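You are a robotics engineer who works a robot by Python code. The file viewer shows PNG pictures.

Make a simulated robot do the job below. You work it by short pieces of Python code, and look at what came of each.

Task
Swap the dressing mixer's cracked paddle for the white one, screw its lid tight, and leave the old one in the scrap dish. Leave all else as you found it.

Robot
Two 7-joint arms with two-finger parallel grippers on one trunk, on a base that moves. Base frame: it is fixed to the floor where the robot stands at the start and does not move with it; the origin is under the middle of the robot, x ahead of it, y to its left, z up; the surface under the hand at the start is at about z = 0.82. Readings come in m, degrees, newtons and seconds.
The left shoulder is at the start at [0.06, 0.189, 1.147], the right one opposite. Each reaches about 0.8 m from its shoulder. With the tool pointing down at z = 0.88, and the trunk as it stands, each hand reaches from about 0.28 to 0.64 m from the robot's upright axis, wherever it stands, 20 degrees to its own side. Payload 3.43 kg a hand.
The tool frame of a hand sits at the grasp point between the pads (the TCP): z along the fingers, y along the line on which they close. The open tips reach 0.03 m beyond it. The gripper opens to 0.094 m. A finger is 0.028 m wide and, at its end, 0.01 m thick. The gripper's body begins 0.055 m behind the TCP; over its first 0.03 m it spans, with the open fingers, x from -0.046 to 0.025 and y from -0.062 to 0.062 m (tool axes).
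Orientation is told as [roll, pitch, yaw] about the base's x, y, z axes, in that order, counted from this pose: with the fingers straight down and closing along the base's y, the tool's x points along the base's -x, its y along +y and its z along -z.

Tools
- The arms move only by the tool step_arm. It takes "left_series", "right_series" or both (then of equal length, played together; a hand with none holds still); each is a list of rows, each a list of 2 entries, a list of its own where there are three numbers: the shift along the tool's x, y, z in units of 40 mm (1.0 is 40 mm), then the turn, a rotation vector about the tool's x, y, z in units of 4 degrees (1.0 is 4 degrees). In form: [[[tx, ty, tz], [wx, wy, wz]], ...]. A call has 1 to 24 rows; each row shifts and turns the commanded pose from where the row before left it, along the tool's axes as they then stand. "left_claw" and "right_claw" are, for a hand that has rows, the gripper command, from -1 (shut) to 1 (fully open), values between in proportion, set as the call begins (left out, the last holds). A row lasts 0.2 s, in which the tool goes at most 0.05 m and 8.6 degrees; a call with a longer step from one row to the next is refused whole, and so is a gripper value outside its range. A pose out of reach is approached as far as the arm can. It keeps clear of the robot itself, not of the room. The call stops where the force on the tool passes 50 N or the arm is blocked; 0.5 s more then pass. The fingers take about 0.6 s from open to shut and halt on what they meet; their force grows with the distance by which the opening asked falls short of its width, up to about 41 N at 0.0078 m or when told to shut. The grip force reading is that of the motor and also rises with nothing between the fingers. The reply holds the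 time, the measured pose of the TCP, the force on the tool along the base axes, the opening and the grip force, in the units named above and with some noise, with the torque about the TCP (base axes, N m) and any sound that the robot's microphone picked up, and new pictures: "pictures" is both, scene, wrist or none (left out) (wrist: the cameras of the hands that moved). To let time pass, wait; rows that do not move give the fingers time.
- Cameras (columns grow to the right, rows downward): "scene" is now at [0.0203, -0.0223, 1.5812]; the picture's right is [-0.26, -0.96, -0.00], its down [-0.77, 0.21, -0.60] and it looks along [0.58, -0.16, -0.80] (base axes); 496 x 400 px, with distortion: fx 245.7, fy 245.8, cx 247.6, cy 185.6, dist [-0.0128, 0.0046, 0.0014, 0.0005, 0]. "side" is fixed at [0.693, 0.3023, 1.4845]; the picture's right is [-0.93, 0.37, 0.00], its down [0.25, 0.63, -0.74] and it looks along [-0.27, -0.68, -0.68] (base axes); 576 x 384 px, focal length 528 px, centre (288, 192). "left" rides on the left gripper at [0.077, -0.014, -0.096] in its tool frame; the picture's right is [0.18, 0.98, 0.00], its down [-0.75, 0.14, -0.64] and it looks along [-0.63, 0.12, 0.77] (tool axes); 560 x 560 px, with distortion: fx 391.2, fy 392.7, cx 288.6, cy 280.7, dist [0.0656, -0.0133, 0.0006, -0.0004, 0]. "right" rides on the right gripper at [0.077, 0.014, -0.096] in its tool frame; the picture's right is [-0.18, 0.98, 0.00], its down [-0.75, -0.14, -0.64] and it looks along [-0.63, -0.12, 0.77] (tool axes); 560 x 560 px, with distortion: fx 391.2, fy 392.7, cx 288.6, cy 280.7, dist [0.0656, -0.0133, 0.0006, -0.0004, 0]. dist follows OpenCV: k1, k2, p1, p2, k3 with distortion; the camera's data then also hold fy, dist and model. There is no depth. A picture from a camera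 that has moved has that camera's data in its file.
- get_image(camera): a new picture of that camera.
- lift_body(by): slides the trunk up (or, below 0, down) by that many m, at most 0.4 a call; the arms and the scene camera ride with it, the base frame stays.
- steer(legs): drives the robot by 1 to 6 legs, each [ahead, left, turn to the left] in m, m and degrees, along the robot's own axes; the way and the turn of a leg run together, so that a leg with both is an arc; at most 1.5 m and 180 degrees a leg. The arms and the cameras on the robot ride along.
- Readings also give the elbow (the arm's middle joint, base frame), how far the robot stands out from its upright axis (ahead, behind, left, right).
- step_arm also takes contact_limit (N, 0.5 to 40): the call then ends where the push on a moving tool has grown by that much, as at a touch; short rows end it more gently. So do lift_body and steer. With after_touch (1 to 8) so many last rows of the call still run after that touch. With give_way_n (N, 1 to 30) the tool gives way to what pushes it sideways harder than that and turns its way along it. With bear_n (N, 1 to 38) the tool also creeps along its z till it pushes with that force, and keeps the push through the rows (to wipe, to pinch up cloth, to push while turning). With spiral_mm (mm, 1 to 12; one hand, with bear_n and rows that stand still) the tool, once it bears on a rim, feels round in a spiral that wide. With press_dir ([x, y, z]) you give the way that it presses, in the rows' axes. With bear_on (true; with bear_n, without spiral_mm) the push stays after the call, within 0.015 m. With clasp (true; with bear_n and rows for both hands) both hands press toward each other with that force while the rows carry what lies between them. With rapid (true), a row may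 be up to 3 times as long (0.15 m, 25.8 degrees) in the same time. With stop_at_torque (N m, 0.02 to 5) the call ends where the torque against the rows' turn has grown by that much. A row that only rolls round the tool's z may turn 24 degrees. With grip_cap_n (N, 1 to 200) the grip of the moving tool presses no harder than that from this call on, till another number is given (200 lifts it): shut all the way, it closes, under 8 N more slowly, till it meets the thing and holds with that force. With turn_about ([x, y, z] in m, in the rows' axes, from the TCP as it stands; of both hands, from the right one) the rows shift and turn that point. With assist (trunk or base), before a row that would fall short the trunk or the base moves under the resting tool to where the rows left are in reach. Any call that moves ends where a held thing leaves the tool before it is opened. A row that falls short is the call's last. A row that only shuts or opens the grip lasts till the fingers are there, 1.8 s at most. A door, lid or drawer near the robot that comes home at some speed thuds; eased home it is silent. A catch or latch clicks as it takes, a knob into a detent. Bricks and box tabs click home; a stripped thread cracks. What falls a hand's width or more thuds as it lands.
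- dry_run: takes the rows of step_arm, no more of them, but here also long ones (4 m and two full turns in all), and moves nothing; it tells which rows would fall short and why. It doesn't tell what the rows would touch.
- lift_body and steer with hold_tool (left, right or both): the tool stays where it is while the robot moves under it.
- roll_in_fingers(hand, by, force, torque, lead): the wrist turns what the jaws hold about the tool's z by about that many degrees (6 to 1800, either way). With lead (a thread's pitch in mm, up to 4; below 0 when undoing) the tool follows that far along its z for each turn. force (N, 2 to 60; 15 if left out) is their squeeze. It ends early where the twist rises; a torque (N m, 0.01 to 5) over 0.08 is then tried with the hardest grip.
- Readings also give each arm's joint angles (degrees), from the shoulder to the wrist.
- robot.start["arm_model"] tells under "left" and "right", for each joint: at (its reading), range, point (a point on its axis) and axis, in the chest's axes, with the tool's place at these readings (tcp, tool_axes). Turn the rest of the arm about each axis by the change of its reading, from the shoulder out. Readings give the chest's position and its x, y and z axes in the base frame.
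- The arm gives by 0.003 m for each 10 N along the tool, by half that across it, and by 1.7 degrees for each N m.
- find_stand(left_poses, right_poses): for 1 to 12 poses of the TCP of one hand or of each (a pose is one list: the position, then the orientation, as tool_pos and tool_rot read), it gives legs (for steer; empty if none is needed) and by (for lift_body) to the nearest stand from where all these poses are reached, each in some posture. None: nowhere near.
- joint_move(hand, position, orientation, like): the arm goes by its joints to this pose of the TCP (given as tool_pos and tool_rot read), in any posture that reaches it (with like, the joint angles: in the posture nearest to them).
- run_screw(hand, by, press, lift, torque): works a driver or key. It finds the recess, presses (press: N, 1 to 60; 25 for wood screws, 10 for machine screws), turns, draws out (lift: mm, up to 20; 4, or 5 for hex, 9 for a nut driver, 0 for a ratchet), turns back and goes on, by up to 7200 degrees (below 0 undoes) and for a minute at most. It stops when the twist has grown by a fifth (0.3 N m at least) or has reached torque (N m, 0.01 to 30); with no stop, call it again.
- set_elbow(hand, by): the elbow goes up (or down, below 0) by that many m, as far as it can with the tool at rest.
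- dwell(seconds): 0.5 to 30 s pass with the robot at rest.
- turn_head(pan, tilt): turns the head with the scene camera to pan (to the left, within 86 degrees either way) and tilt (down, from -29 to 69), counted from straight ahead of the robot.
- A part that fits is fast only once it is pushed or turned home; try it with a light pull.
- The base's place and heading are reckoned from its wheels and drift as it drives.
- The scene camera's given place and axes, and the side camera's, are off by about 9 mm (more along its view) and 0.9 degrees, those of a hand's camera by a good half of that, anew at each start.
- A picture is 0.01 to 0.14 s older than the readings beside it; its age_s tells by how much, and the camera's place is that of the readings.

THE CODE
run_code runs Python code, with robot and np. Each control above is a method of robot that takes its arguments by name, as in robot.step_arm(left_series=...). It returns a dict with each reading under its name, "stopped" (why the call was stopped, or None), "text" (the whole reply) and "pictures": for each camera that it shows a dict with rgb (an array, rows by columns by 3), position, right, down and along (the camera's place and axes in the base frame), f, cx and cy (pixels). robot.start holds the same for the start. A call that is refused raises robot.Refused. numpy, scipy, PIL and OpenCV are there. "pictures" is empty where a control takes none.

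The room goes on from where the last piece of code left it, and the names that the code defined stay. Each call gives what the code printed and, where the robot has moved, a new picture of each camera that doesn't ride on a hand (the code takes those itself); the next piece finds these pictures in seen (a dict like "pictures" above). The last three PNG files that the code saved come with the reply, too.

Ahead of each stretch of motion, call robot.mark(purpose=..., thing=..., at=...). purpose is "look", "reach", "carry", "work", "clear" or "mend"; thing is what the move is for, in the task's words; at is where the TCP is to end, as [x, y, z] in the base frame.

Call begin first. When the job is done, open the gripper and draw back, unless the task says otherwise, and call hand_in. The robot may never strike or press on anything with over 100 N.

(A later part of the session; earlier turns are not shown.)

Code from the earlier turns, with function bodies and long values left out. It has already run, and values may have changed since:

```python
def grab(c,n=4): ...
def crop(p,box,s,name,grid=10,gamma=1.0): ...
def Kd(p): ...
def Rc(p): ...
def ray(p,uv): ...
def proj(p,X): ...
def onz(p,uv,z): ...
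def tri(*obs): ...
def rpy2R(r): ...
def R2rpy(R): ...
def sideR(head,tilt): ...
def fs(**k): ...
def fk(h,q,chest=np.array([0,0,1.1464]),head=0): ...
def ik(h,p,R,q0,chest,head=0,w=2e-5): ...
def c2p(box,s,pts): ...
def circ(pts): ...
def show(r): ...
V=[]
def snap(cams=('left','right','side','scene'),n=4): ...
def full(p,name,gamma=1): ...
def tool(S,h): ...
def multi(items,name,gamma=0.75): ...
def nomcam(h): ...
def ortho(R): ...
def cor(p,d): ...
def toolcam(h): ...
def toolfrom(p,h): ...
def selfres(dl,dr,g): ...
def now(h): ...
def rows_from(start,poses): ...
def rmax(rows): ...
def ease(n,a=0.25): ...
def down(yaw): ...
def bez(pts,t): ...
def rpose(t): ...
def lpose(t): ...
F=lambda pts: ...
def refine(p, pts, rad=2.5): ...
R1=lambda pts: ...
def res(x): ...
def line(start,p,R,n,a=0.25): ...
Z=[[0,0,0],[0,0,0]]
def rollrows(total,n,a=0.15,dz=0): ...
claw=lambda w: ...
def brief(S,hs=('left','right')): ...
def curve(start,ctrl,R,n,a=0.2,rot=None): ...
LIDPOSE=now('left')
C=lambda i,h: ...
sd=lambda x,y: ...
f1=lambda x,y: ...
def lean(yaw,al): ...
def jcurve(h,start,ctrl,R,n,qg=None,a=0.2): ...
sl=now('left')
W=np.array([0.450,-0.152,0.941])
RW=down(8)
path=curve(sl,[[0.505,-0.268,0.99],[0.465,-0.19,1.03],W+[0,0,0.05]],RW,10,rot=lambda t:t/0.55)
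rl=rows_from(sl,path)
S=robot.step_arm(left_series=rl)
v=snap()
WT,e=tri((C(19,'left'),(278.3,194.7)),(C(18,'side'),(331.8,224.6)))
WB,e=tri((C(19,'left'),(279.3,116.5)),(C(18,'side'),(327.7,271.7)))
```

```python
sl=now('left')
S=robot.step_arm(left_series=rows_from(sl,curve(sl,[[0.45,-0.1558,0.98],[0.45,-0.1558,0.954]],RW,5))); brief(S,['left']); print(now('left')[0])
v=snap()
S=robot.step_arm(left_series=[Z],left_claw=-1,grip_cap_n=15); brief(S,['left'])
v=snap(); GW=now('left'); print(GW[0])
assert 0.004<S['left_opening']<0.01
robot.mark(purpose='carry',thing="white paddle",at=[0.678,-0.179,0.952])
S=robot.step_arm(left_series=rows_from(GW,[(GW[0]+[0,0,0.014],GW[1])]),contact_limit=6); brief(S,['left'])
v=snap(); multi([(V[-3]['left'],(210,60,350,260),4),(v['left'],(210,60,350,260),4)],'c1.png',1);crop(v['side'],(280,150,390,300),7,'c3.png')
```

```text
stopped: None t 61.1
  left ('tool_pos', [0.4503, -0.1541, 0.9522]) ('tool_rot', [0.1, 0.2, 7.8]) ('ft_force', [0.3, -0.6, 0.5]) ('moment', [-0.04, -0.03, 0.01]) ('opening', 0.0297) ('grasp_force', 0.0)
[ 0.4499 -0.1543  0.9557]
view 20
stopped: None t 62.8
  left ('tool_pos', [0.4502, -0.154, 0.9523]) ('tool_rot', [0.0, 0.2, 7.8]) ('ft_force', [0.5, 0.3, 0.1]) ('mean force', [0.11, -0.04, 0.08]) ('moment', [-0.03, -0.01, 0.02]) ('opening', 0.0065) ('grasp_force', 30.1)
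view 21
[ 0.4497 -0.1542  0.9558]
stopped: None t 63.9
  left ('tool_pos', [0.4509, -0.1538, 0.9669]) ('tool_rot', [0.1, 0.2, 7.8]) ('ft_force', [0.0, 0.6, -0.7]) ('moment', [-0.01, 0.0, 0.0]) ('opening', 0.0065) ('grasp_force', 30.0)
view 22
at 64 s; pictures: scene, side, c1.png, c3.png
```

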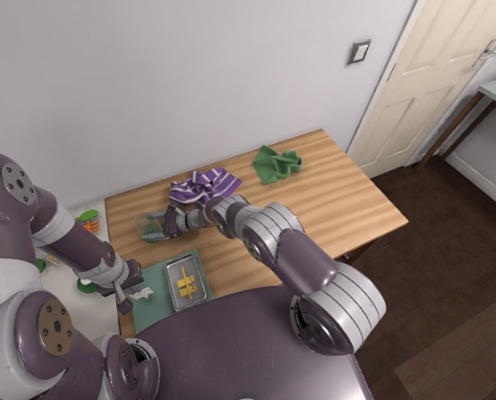

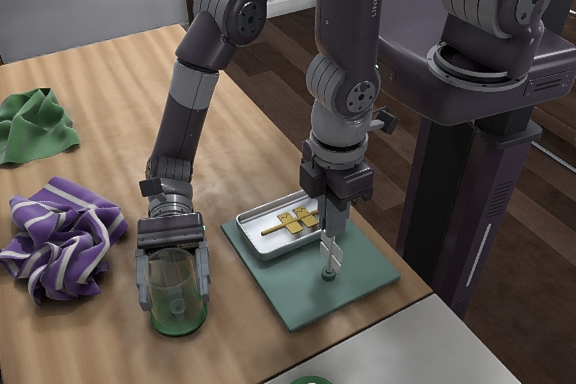

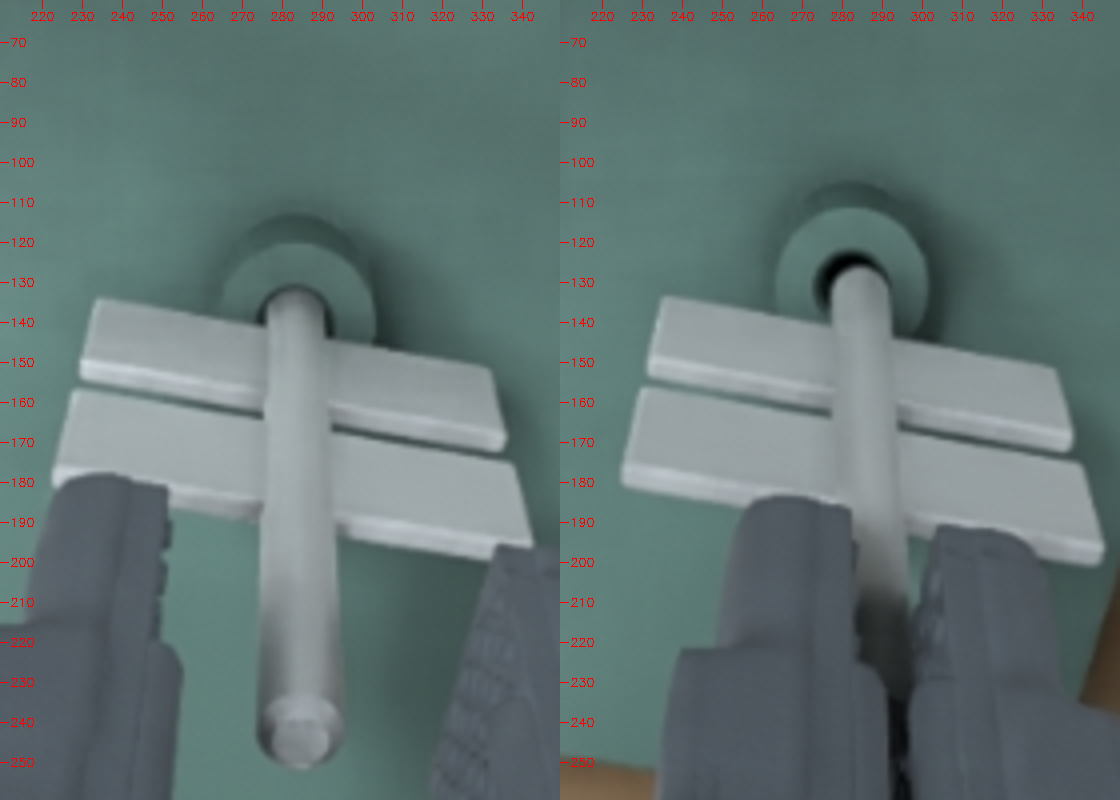

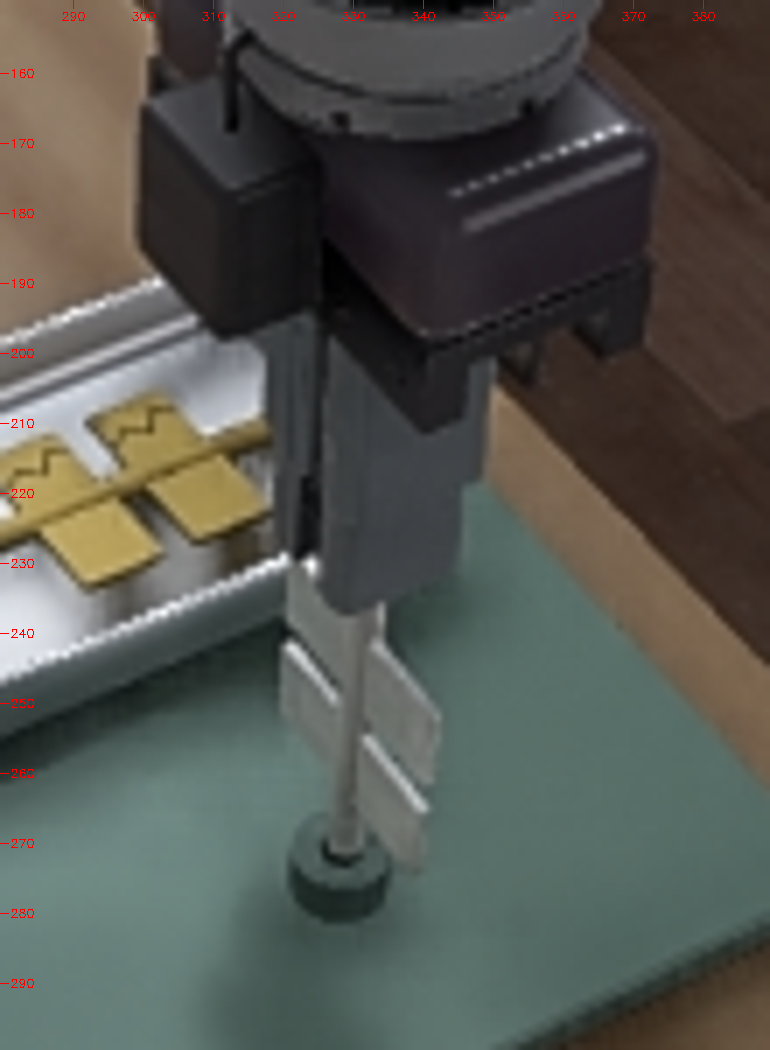

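```python
sl=now('left'); JA=np.array([0.6783,-0.1788])
path=curve(sl,[[0.452,-0.154,1.07],[0.57,-0.17,1.105],[JA[0],JA[1],1.07]],RW,12)
print(np.array([p-[0,0,0.127] for p,R in path]))
assert all(p[2]-0.127>0.938 for p,R in path if p[0]>0.6)
rl=rows_from(sl,path); t=robot.dry_run(left_series=rl)['text']; print(rmax(rl),t); assert 'every row' in t
S=robot.step_arm(left_series=rl); brief(S); print(now('left')[0],now('right')[0])
v=snap(); crop(v['left'],(180,20,400,260),4,'c1.png');full(v['right'],'c2.png');crop(v['side'],(110,170,230,345),6,'c3.png')
```

```text
[[ 0.4505 -0.1526  0.8511]
 [ 0.4548 -0.1534  0.8728]
 [ 0.4668 -0.1553  0.8985]
 [ 0.4853 -0.1579  0.92  ]
 [ 0.5086 -0.1609  0.9361]
 [ 0.5347 -0.1642  0.9471]
 [ 0.5623 -0.1674  0.9536]
 [ 0.5906 -0.1705  0.9561]
 [ 0.619  -0.1734  0.9552]
 [ 0.6471 -0.1761  0.9511]
 [ 0.6685 -0.178   0.946 ]
 [ 0.6783 -0.1788  0.943 ]]
(np.float64(0.0285), np.float64(0.0)) every row is in reach
stopped: None t 66.8
  left ('tool_pos', [0.6784, -0.1811, 1.0688]) ('tool_rot', [0.0, 0.3, 7.8]) ('ft_force', [-0.5, 0.6, 0.2]) ('moment', [-0.04, 0.01, -0.02]) ('opening', 0.0065) ('grasp_force', 29.8)
  right ('tool_pos', [0.675, -0.1947, 0.8718]) ('tool_rot', [-0.7, 78.1, -102.5]) ('ft_force', [0.5, -1.0, 0.0]) ('moment', [0.04, 0.0, -0.01]) ('opening', 0.0717) ('grasp_force', 41.4)
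[ 0.6793 -0.1811  1.0704] [ 0.6744 -0.1937  0.8728]
view 23
at 67 s; pictures: scene, side, c1.png, c2.png, c3.png
```

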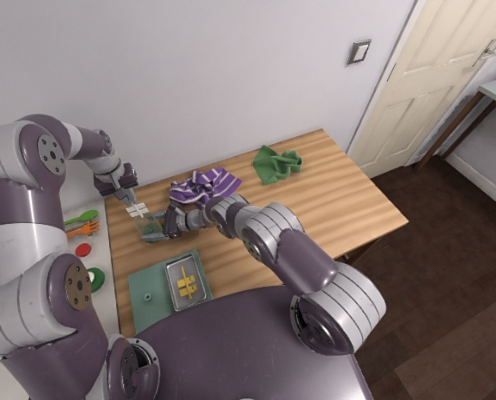

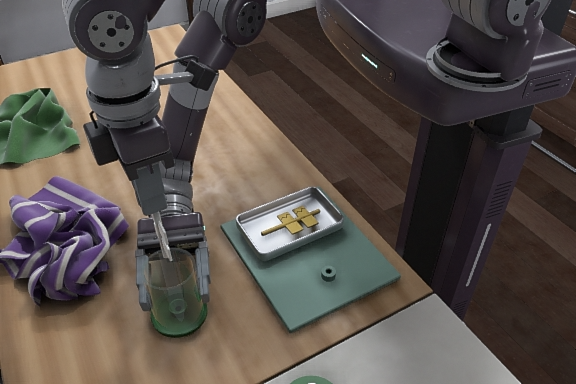

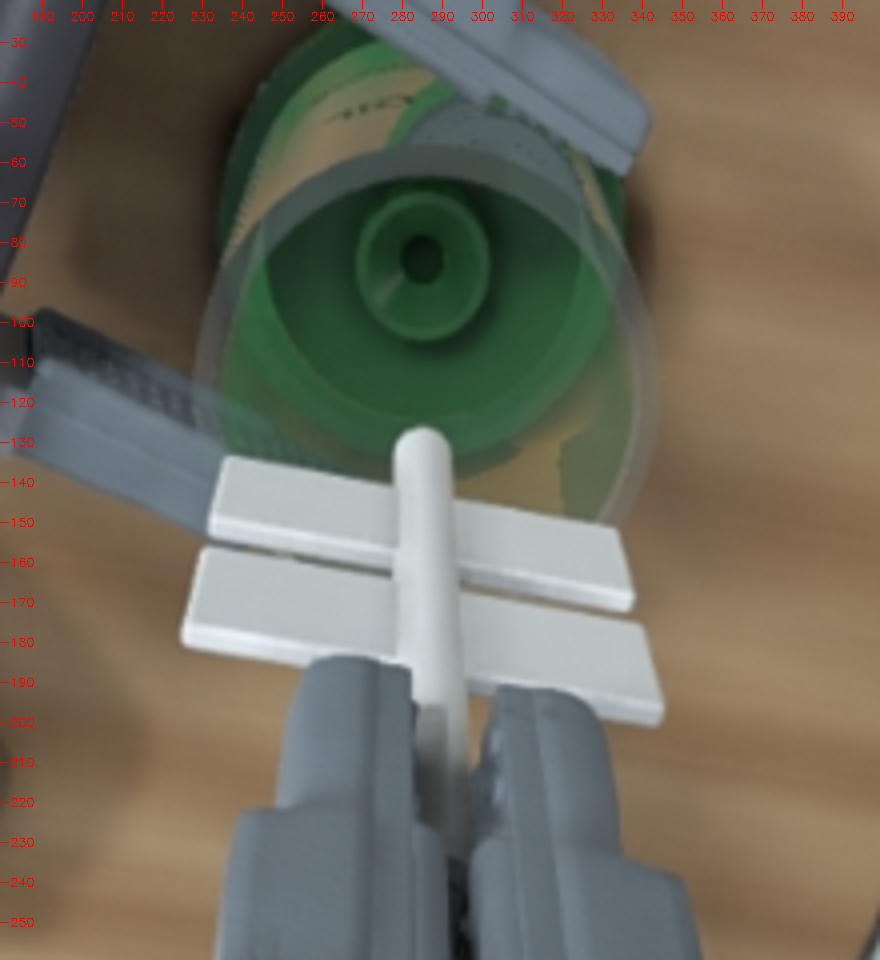

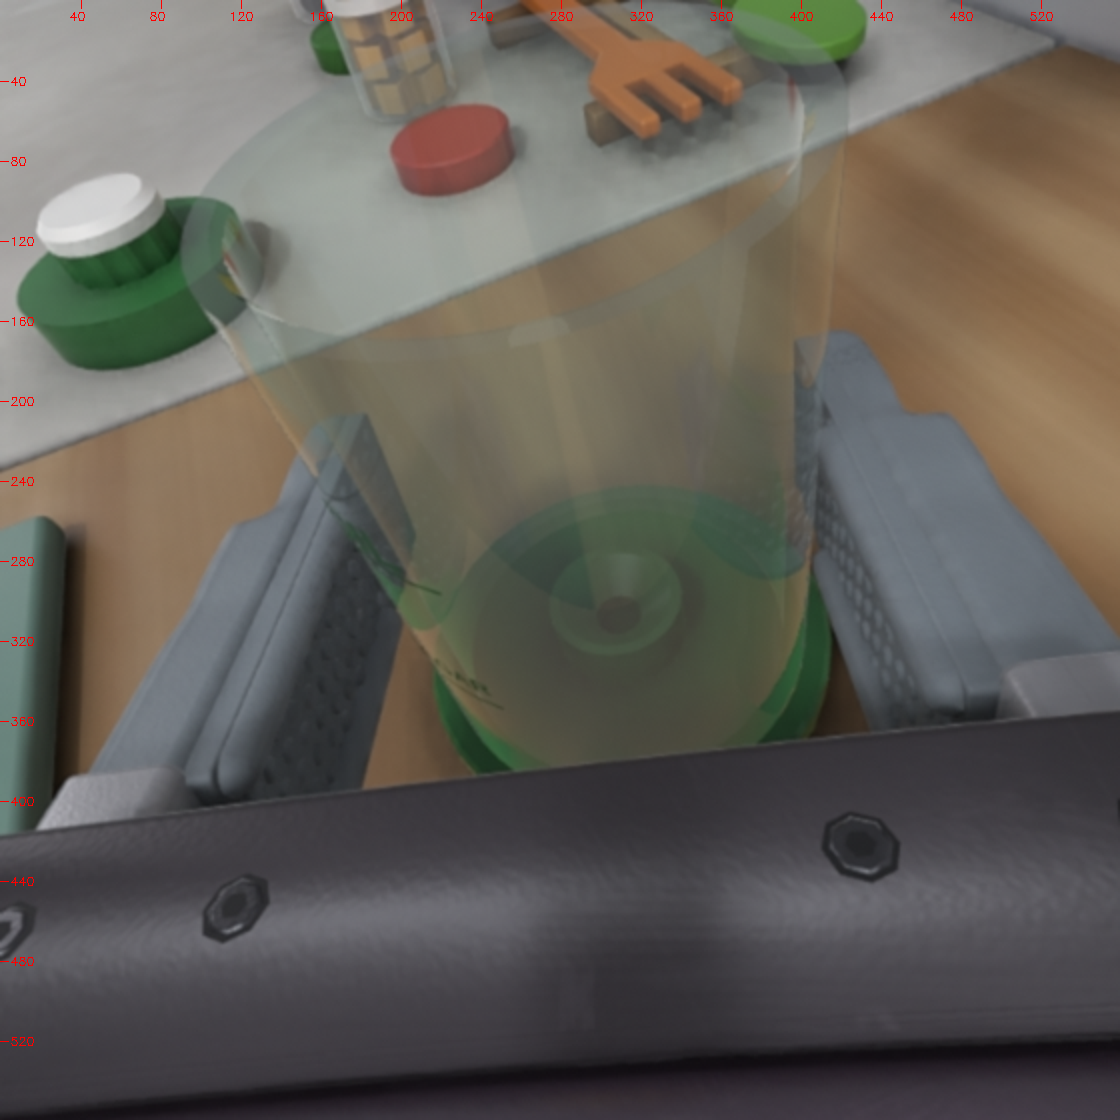

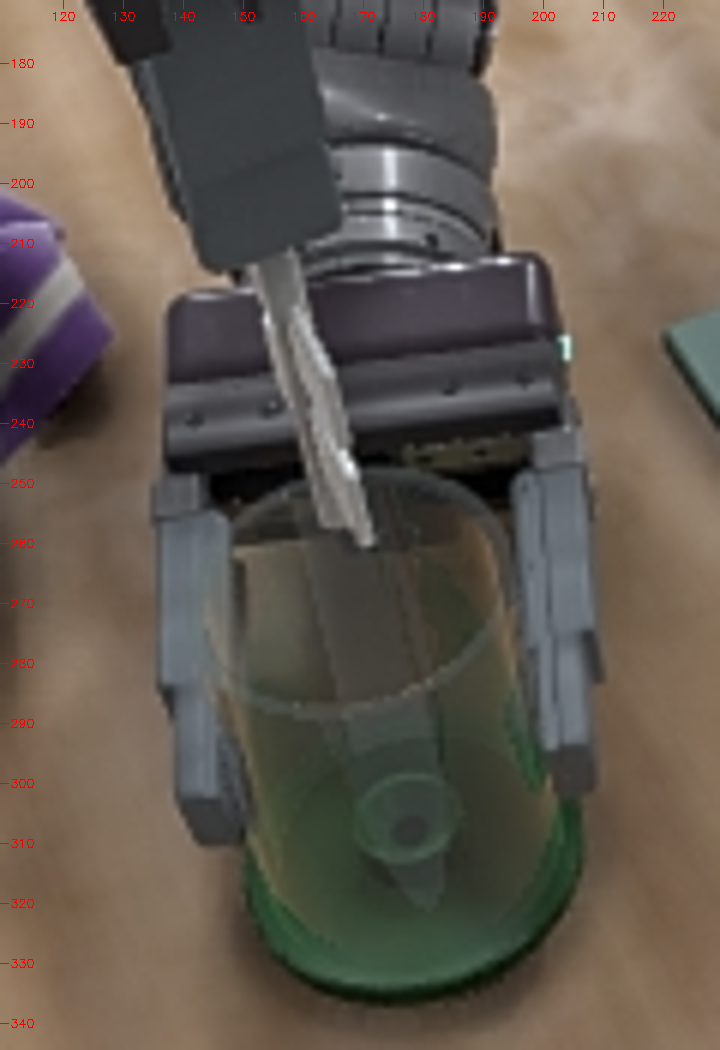

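```python
c=C(23,'left'); sl=now('left')
sock=onz(c,(284.9,85.9),0.8402); tip=onz(c,(285.1,133),sl[0][2]-0.125); print(sock,tip)
rimL=c2p((180,20),4,[(194,370),(215,275),(290,185),(425,144),(550,182),(635,285),(659,400),(630,500)])
print('rim',circ([onz(c,uv,0.926) for uv in rimL]))
d=(sock-tip)[:2]; assert np.linalg.norm(d)<0.007
tg=np.r_[sl[0][:2]+d,0.971]; print(tg)
S=robot.step_arm(left_series=rows_from(sl,curve(sl,[[tg[0],tg[1],1.06],[tg[0],tg[1],1.05],tg],sl[1],8))); brief(S,['left']); print(now('left')[0])
v=snap(); crop(v['left'],(180,20,400,260),4,'c1.png');full(v['right'],'c2.png');crop(v['side'],(110,170,230,345),6,'c3.png')
```

```text
[ 0.6782 -0.1807  0.8402] [ 0.6783 -0.1814  0.9454]
rim (array([ 0.6785, -0.1807]), np.float64(0.03551553724137673))
[ 0.6792 -0.1804  0.971 ]
stopped: None t 68.9
  left ('tool_pos', [0.6791, -0.1793, 0.9708]) ('tool_rot', [0.0, 0.2, 7.8]) ('ft_force', [0.8, 0.2, -0.1]) ('moment', [-0.02, -0.03, 0.01]) ('opening', 0.0065) ('grasp_force', 29.9)
[ 0.6803 -0.1805  0.9716]
view 24
at 69 s; pictures: scene, side, c1.png, c2.png, c3.png
```

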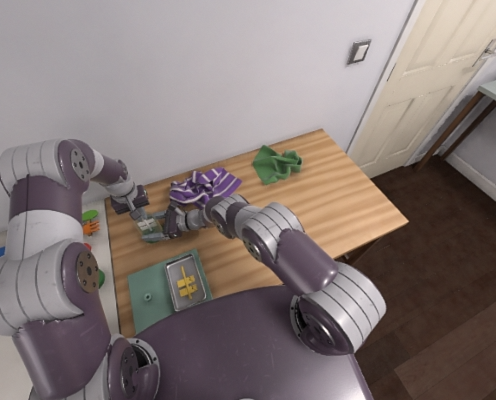

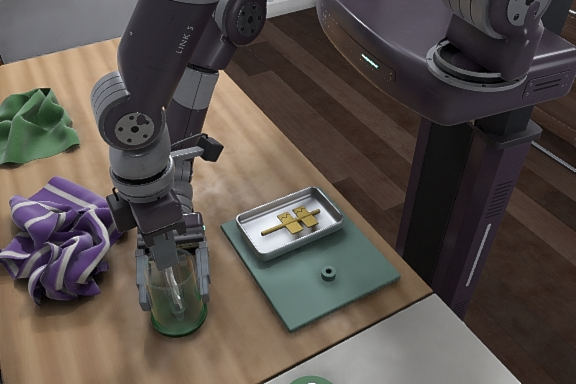

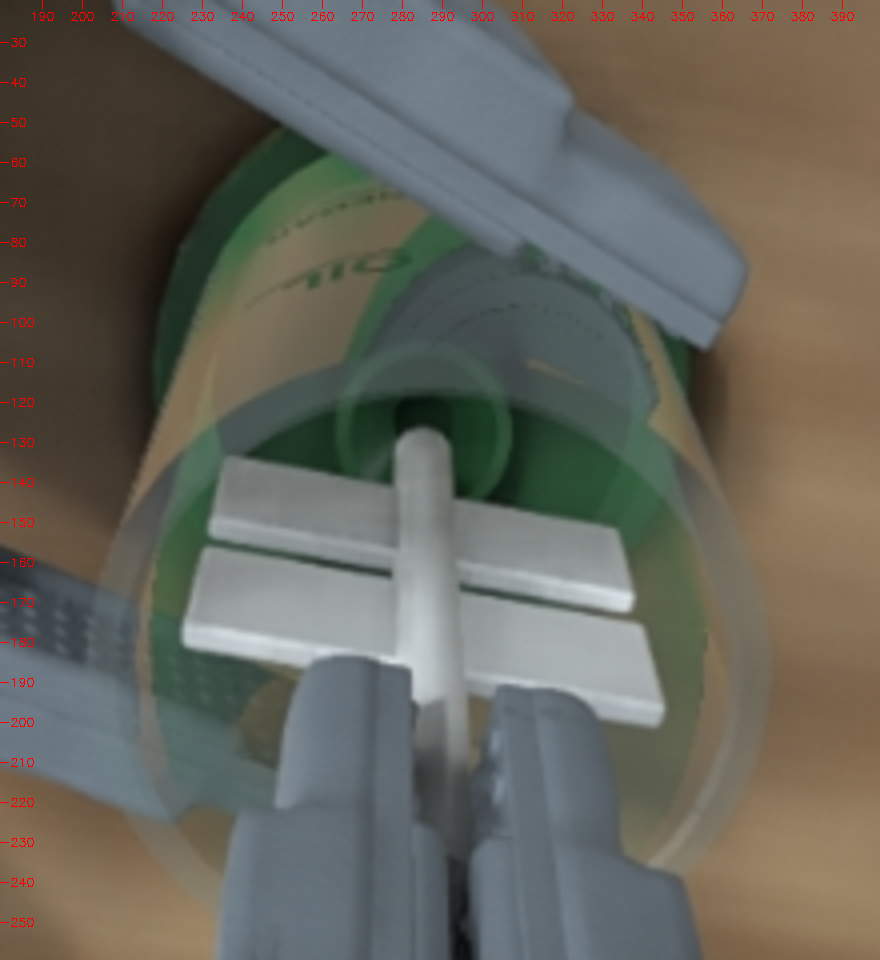

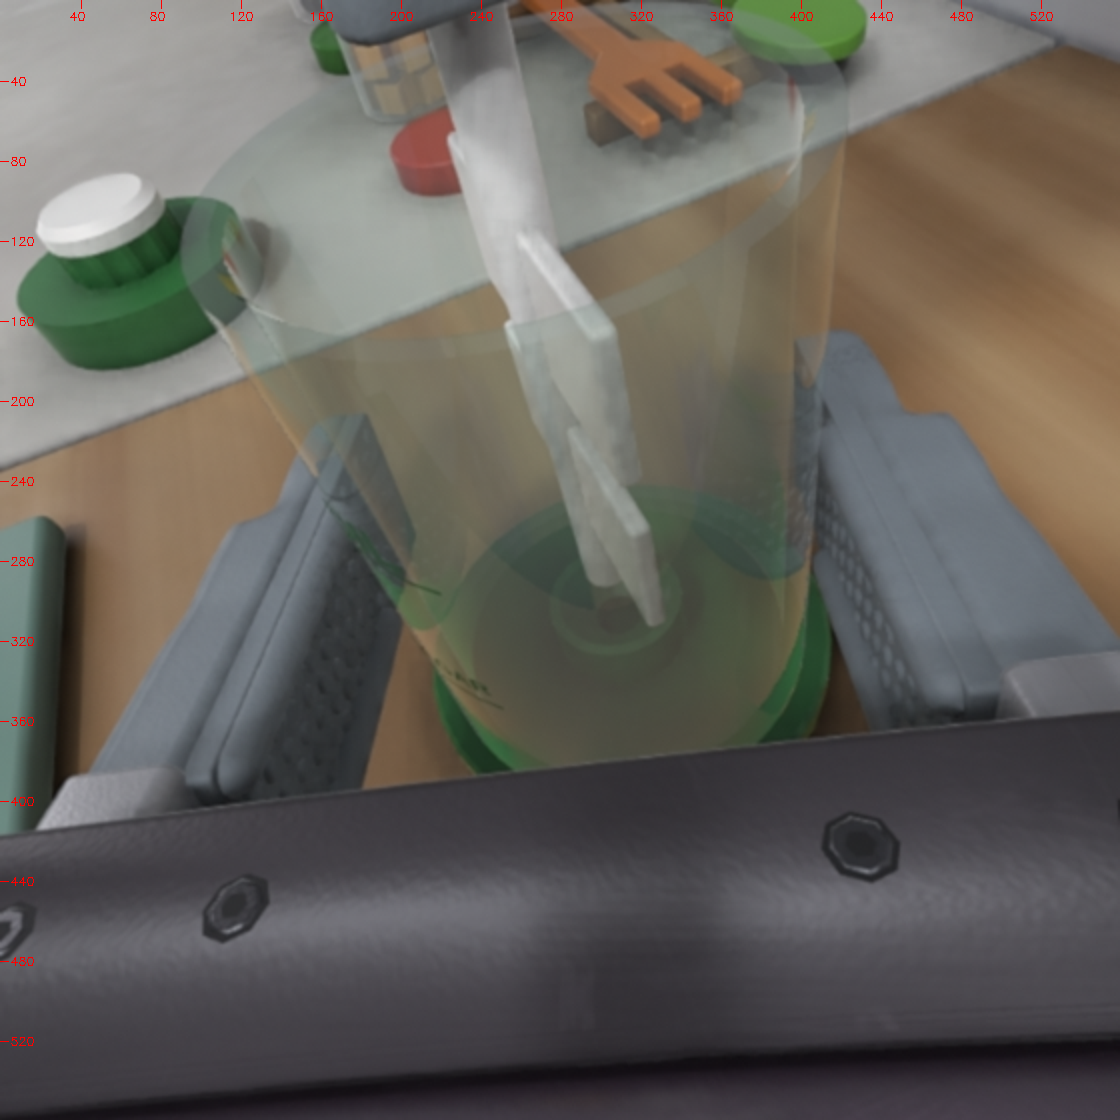

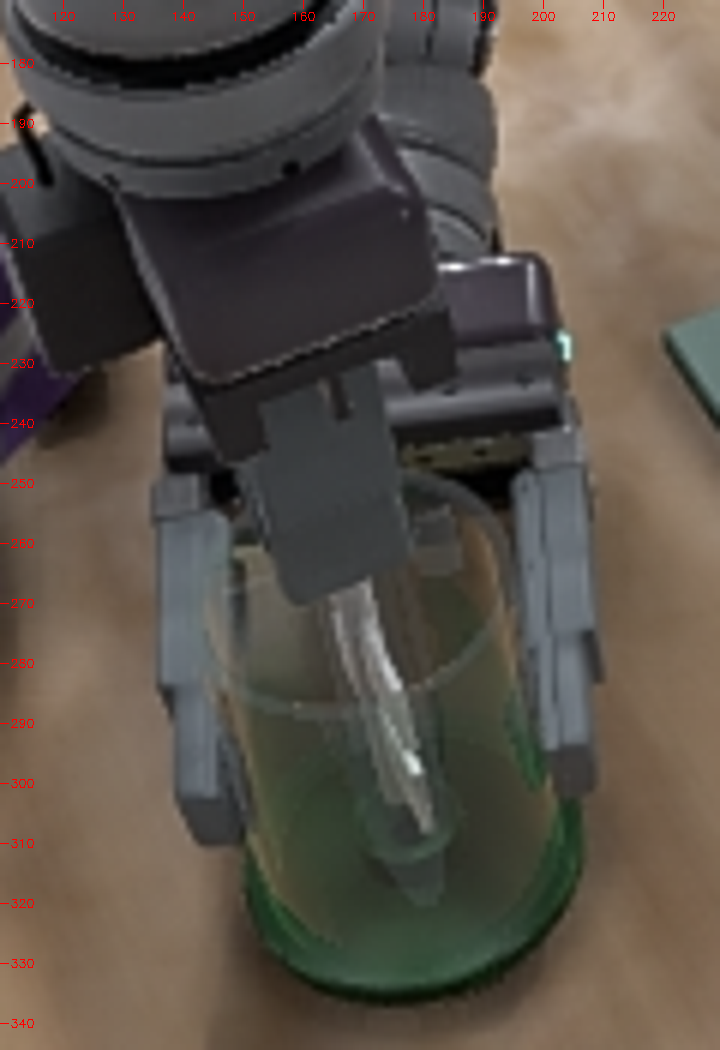

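```python
c=C(24,'left'); sl=now('left')
print(onz(c,(285.3,127),0.8402),onz(c,(285.1,133),sl[0][2]-0.125))
ps=[(sl[0]+[-0.0005,0,-z],sl[1]) for z in (0.004,0.008,0.011,0.014,0.016,0.018,0.020,0.022)]
S=robot.step_arm(left_series=rows_from(sl,ps),contact_limit=3); brief(S); print(now('left')[0])
v=snap(); crop(v['left'],(180,20,400,260),4,'c1.png');full(v['right'],'c2.png')
```

```text
[ 0.6781 -0.1809  0.8402] [ 0.6794 -0.1807  0.8466]
stopped: stopped in row 8 (left hand): the force on the tool changed by as much as was asked; the commanded pose now lies on the row's line, as far along as the tool got t 71.1
  left ('tool_pos', [0.6792, -0.1793, 0.9515]) ('tool_rot', [0.0, 0.2, 7.8]) ('ft_force', [-0.1, 0.0, 0.4]) ('moment', [0.06, -0.05, 0.0]) ('opening', 0.0065) ('grasp_force', 29.5)
  right ('tool_pos', [0.675, -0.1947, 0.8718]) ('tool_rot', [-0.7, 78.1, -102.5]) ('ft_force', [-0.4, 0.1, 0.5]) ('moment', [0.02, -0.06, -0.06]) ('opening', 0.0717) ('grasp_force', 41.5)
  * stopped in row 8 (left hand) the force on the tool changed by as much as was asked; the commanded pose now lies on the row's line, as far along as the tool got
[ 0.6787 -0.1802  0.952 ]
view 25
at 71 s; pictures: scene, side, c1.png, c2.png
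```

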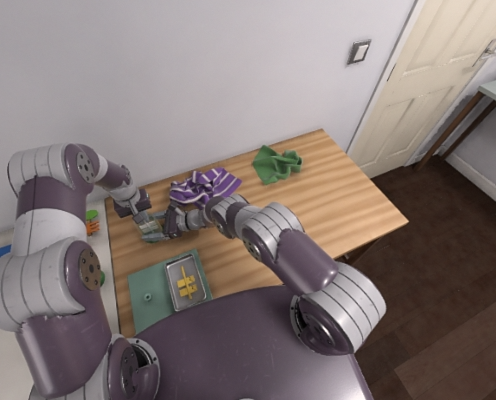

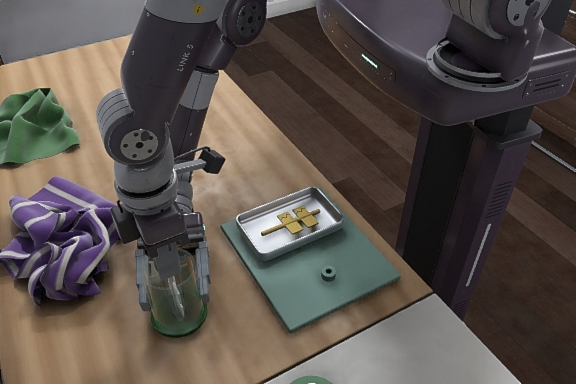

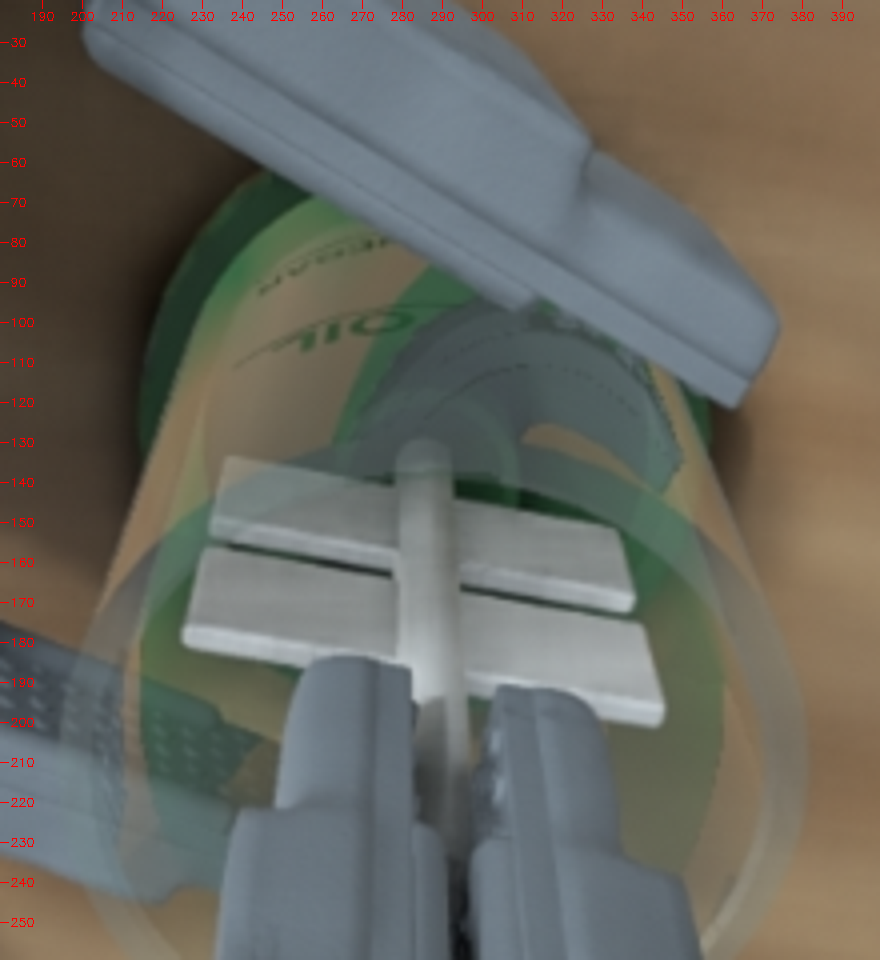

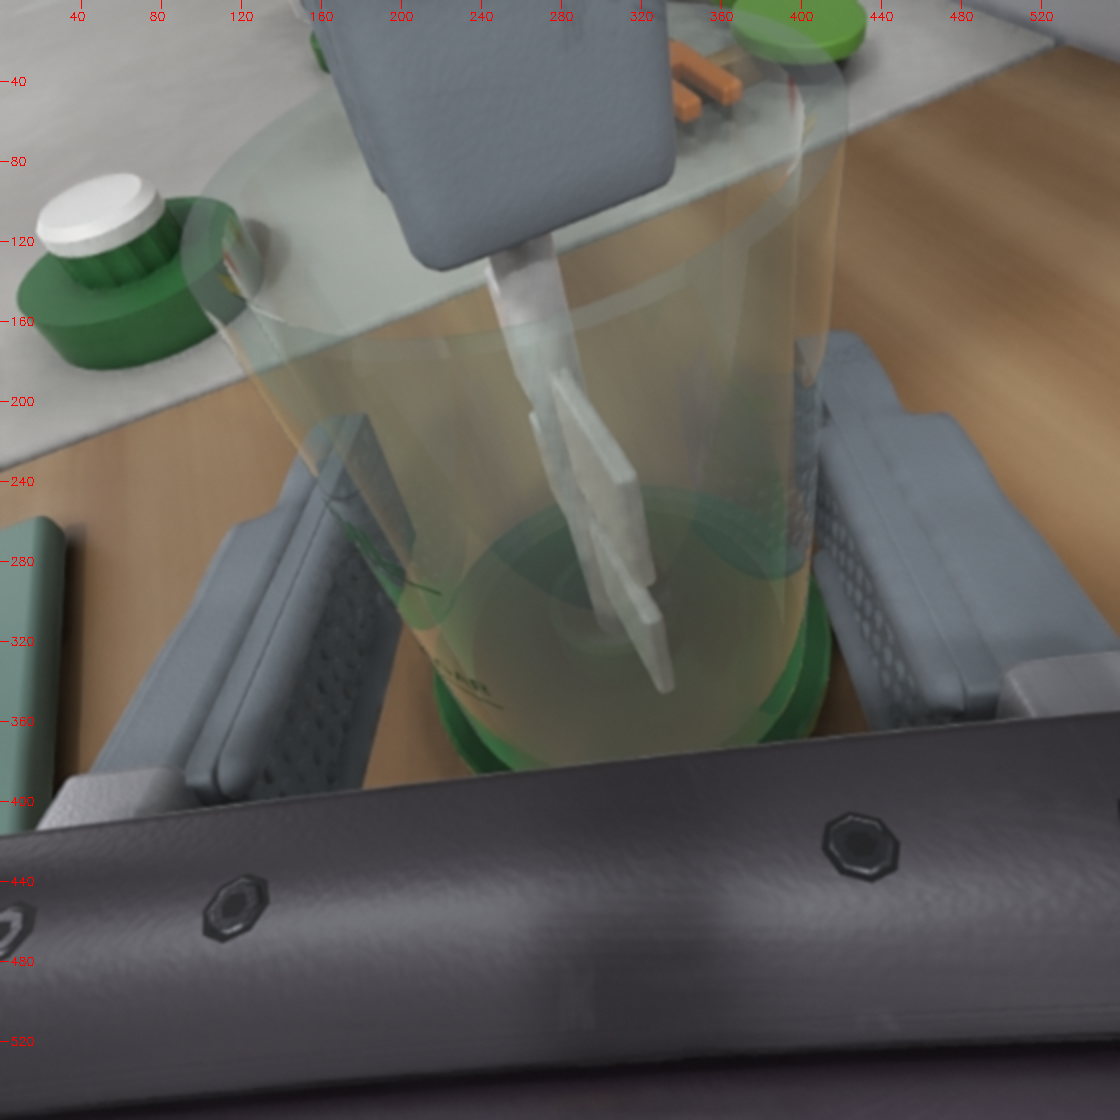

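```python
sl=now('left')
robot.mark(purpose='clear',thing="white paddle",at=(sl[0]+[0,0,0.04]).tolist())
S=robot.step_arm(left_series=[Z],left_claw=claw(0.022))
S=robot.step_arm(left_series=rows_from(sl,line(sl,sl[0]+[0,0,0.04],sl[1],3))); brief(S,['left'])
v=snap(); crop(v['left'],(180,20,400,290),4,'c1.png');
multi([(V[10]['right'],(180,0,400,380),3),(v['right'],(180,0,400,380),3)],'c2.png',1)
multi([(V[10]['side'],(130,230,215,345),7),(v['side'],(130,230,215,345),7)],'c3.png',1)
```

```text
stopped: None t 72.7
  left ('tool_pos', [0.678, -0.1797, 0.9904]) ('tool_rot', [0.0, 0.2, 7.8]) ('ft_force', [-0.2, 0.2, -0.1]) ('moment', [0.0, 0.02, -0.03]) ('opening', 0.0217) ('grasp_force', 0.1)
view 26
at 73 s; pictures: scene, side, c1.png, c2.png, c3.png
```

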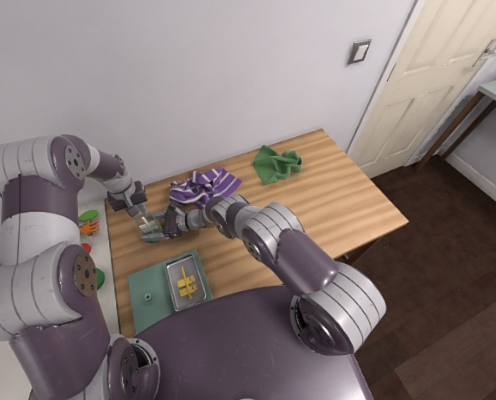

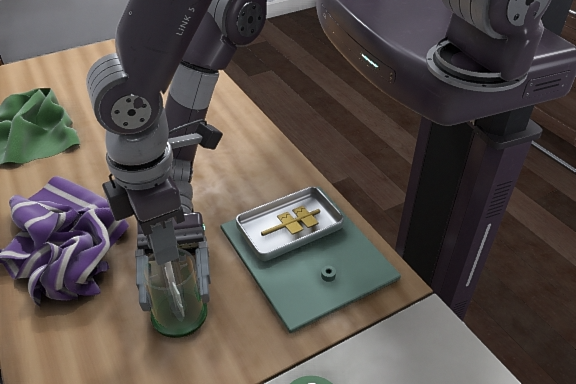

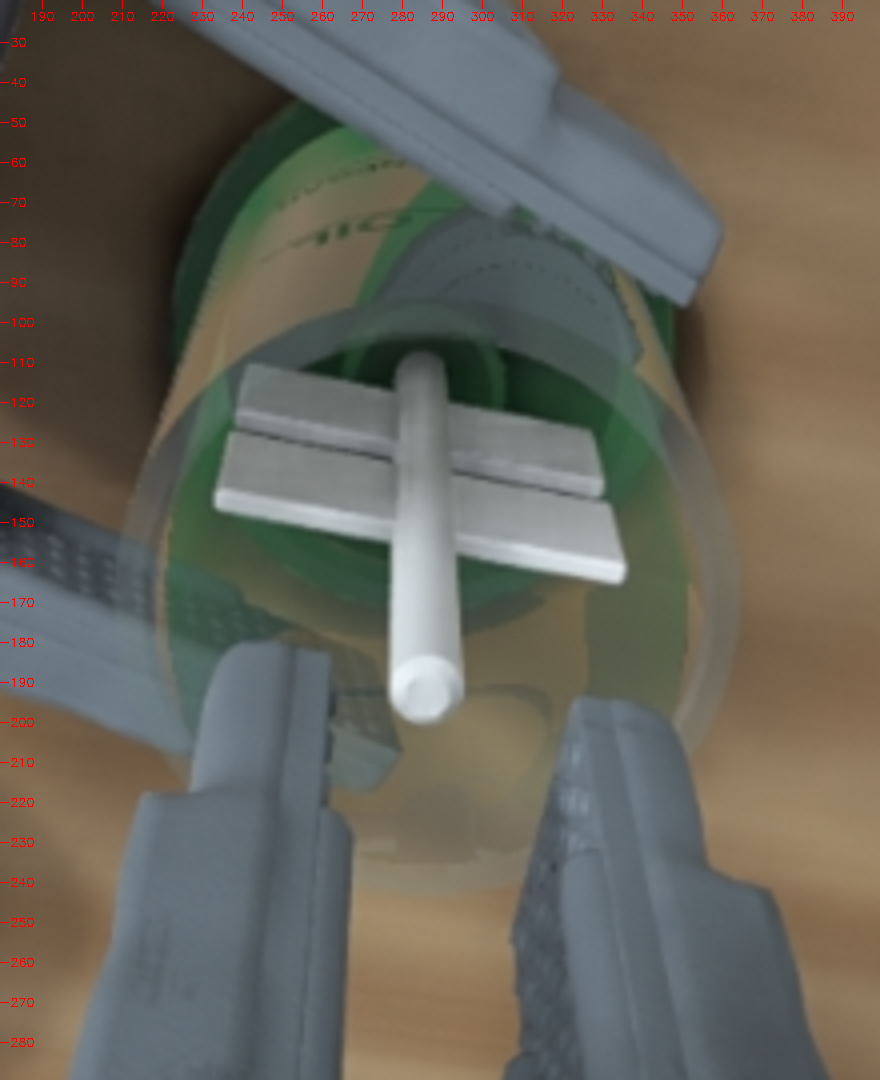

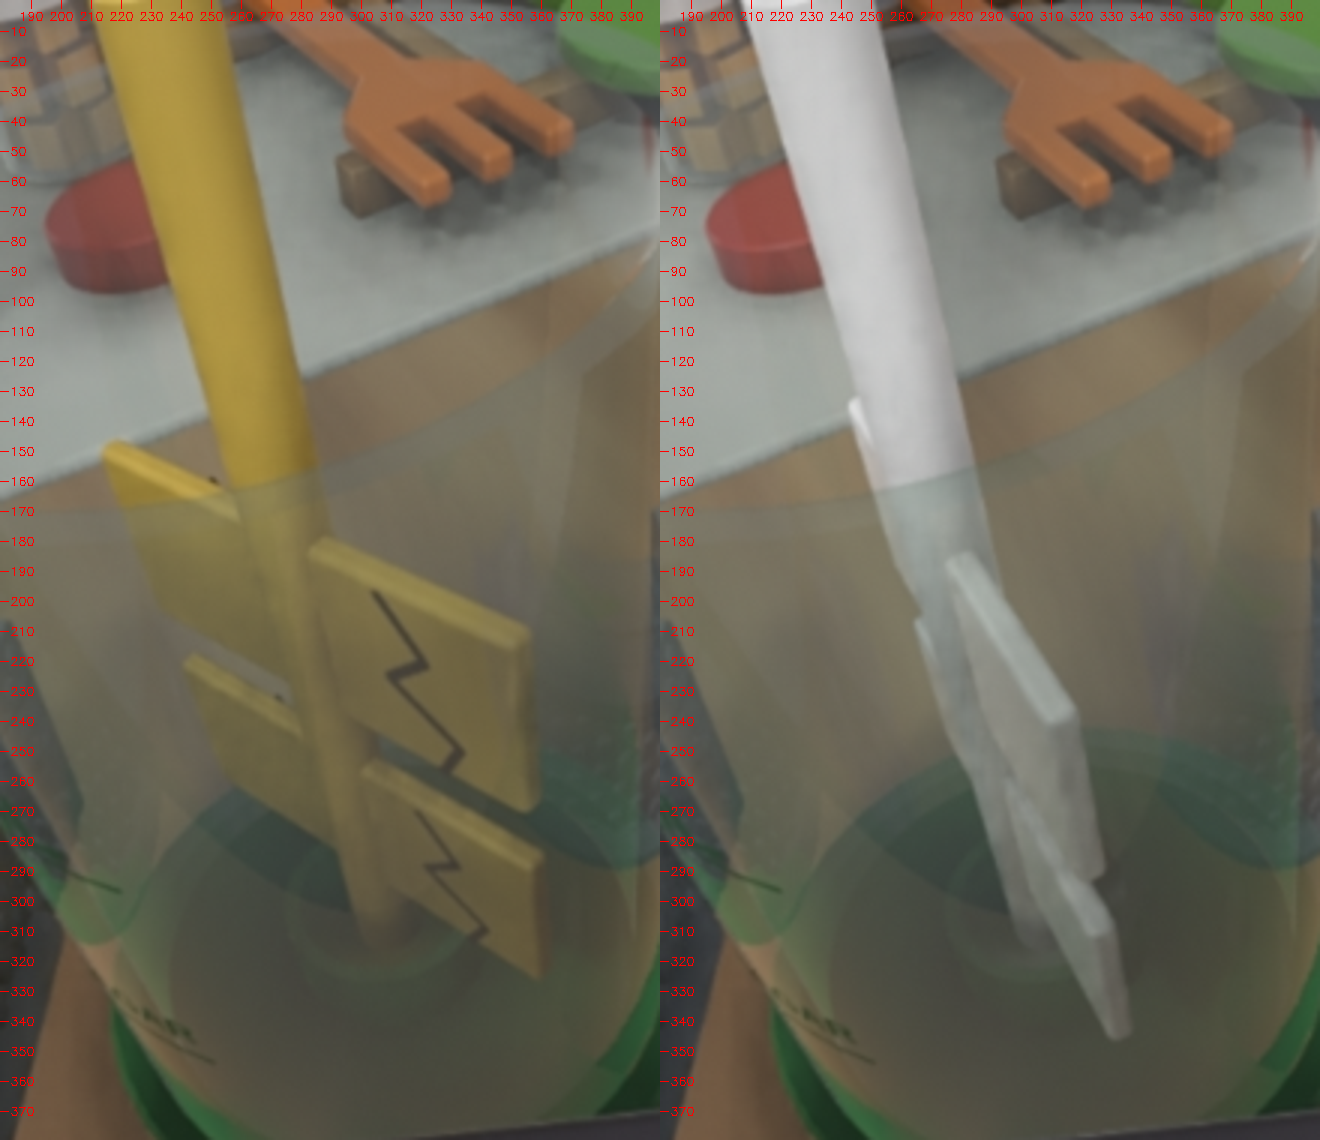

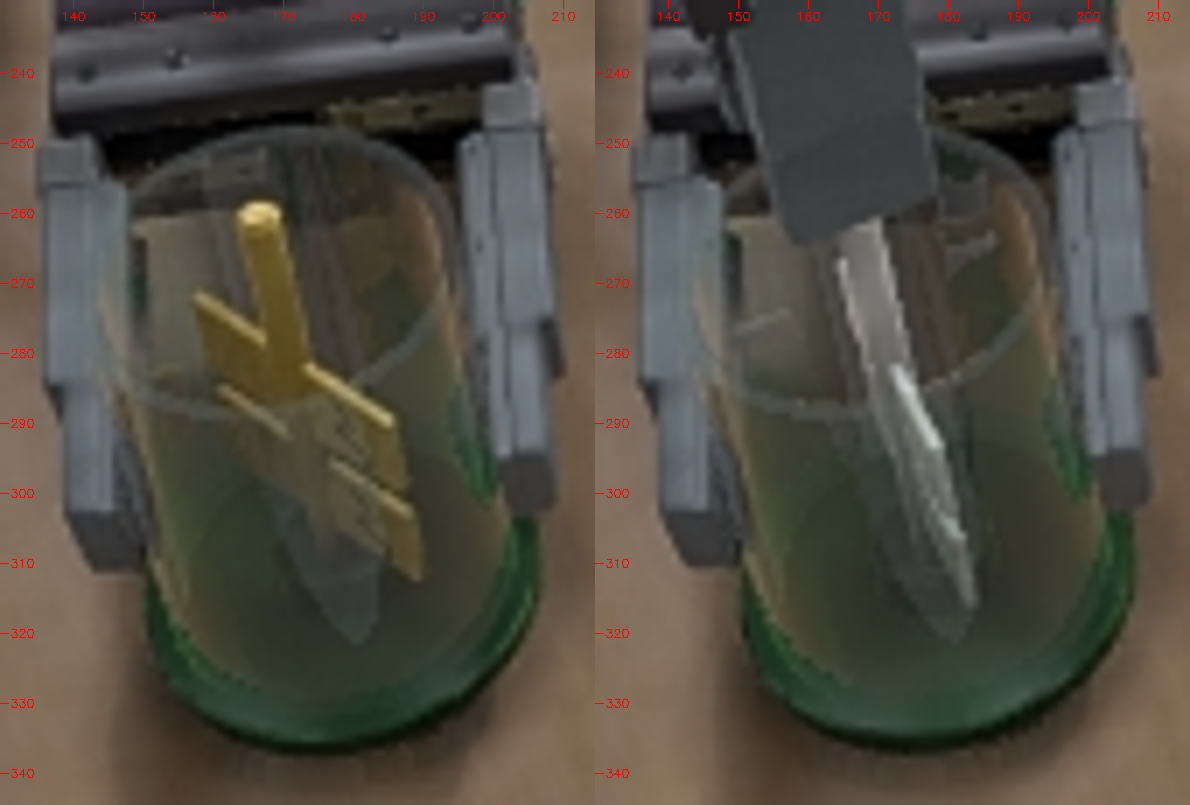

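```python
sl=now('left'); lp=LIDPOSE[0].copy()
robot.mark(purpose='reach',thing="dressing mixer's lid",at=lp.tolist())
path=curve(sl,[[0.62,-0.07,1.01],[lp[0],lp[1],0.99],lp+[0,0,0.03]],down(100),14)
rl=rows_from(sl,path); t=robot.dry_run(left_series=rl)['text']; print(rmax(rl),t); assert 'every row' in t
S=robot.step_arm(left_series=rl,left_claw=1,grip_cap_n=200); brief(S,['left']); print(now('left')[0],lp)
v=snap(); full(v['left'],'c1.png'); multi([(V[10]['side'],(130,230,215,345),7),(v['side'],(130,230,215,345),7)],'c3.png',1)
```

```text
(np.float64(0.0252), np.float64(7.7)) every row is in reach
stopped: None t 75.9
  left ('tool_pos', [0.5548, 0.0258, 0.8815]) ('tool_rot', [-0.1, 0.1, 100.5]) ('ft_force', [0.5, -0.4, -0.1]) ('moment', [-0.02, -0.01, -0.01]) ('opening', 0.0937) ('grasp_force', 0.0)
[0.5538 0.0274 0.8829] [0.5546 0.027  0.8524]
view 27
at 76 s; pictures: scene, side, c1.png, c3.png
```

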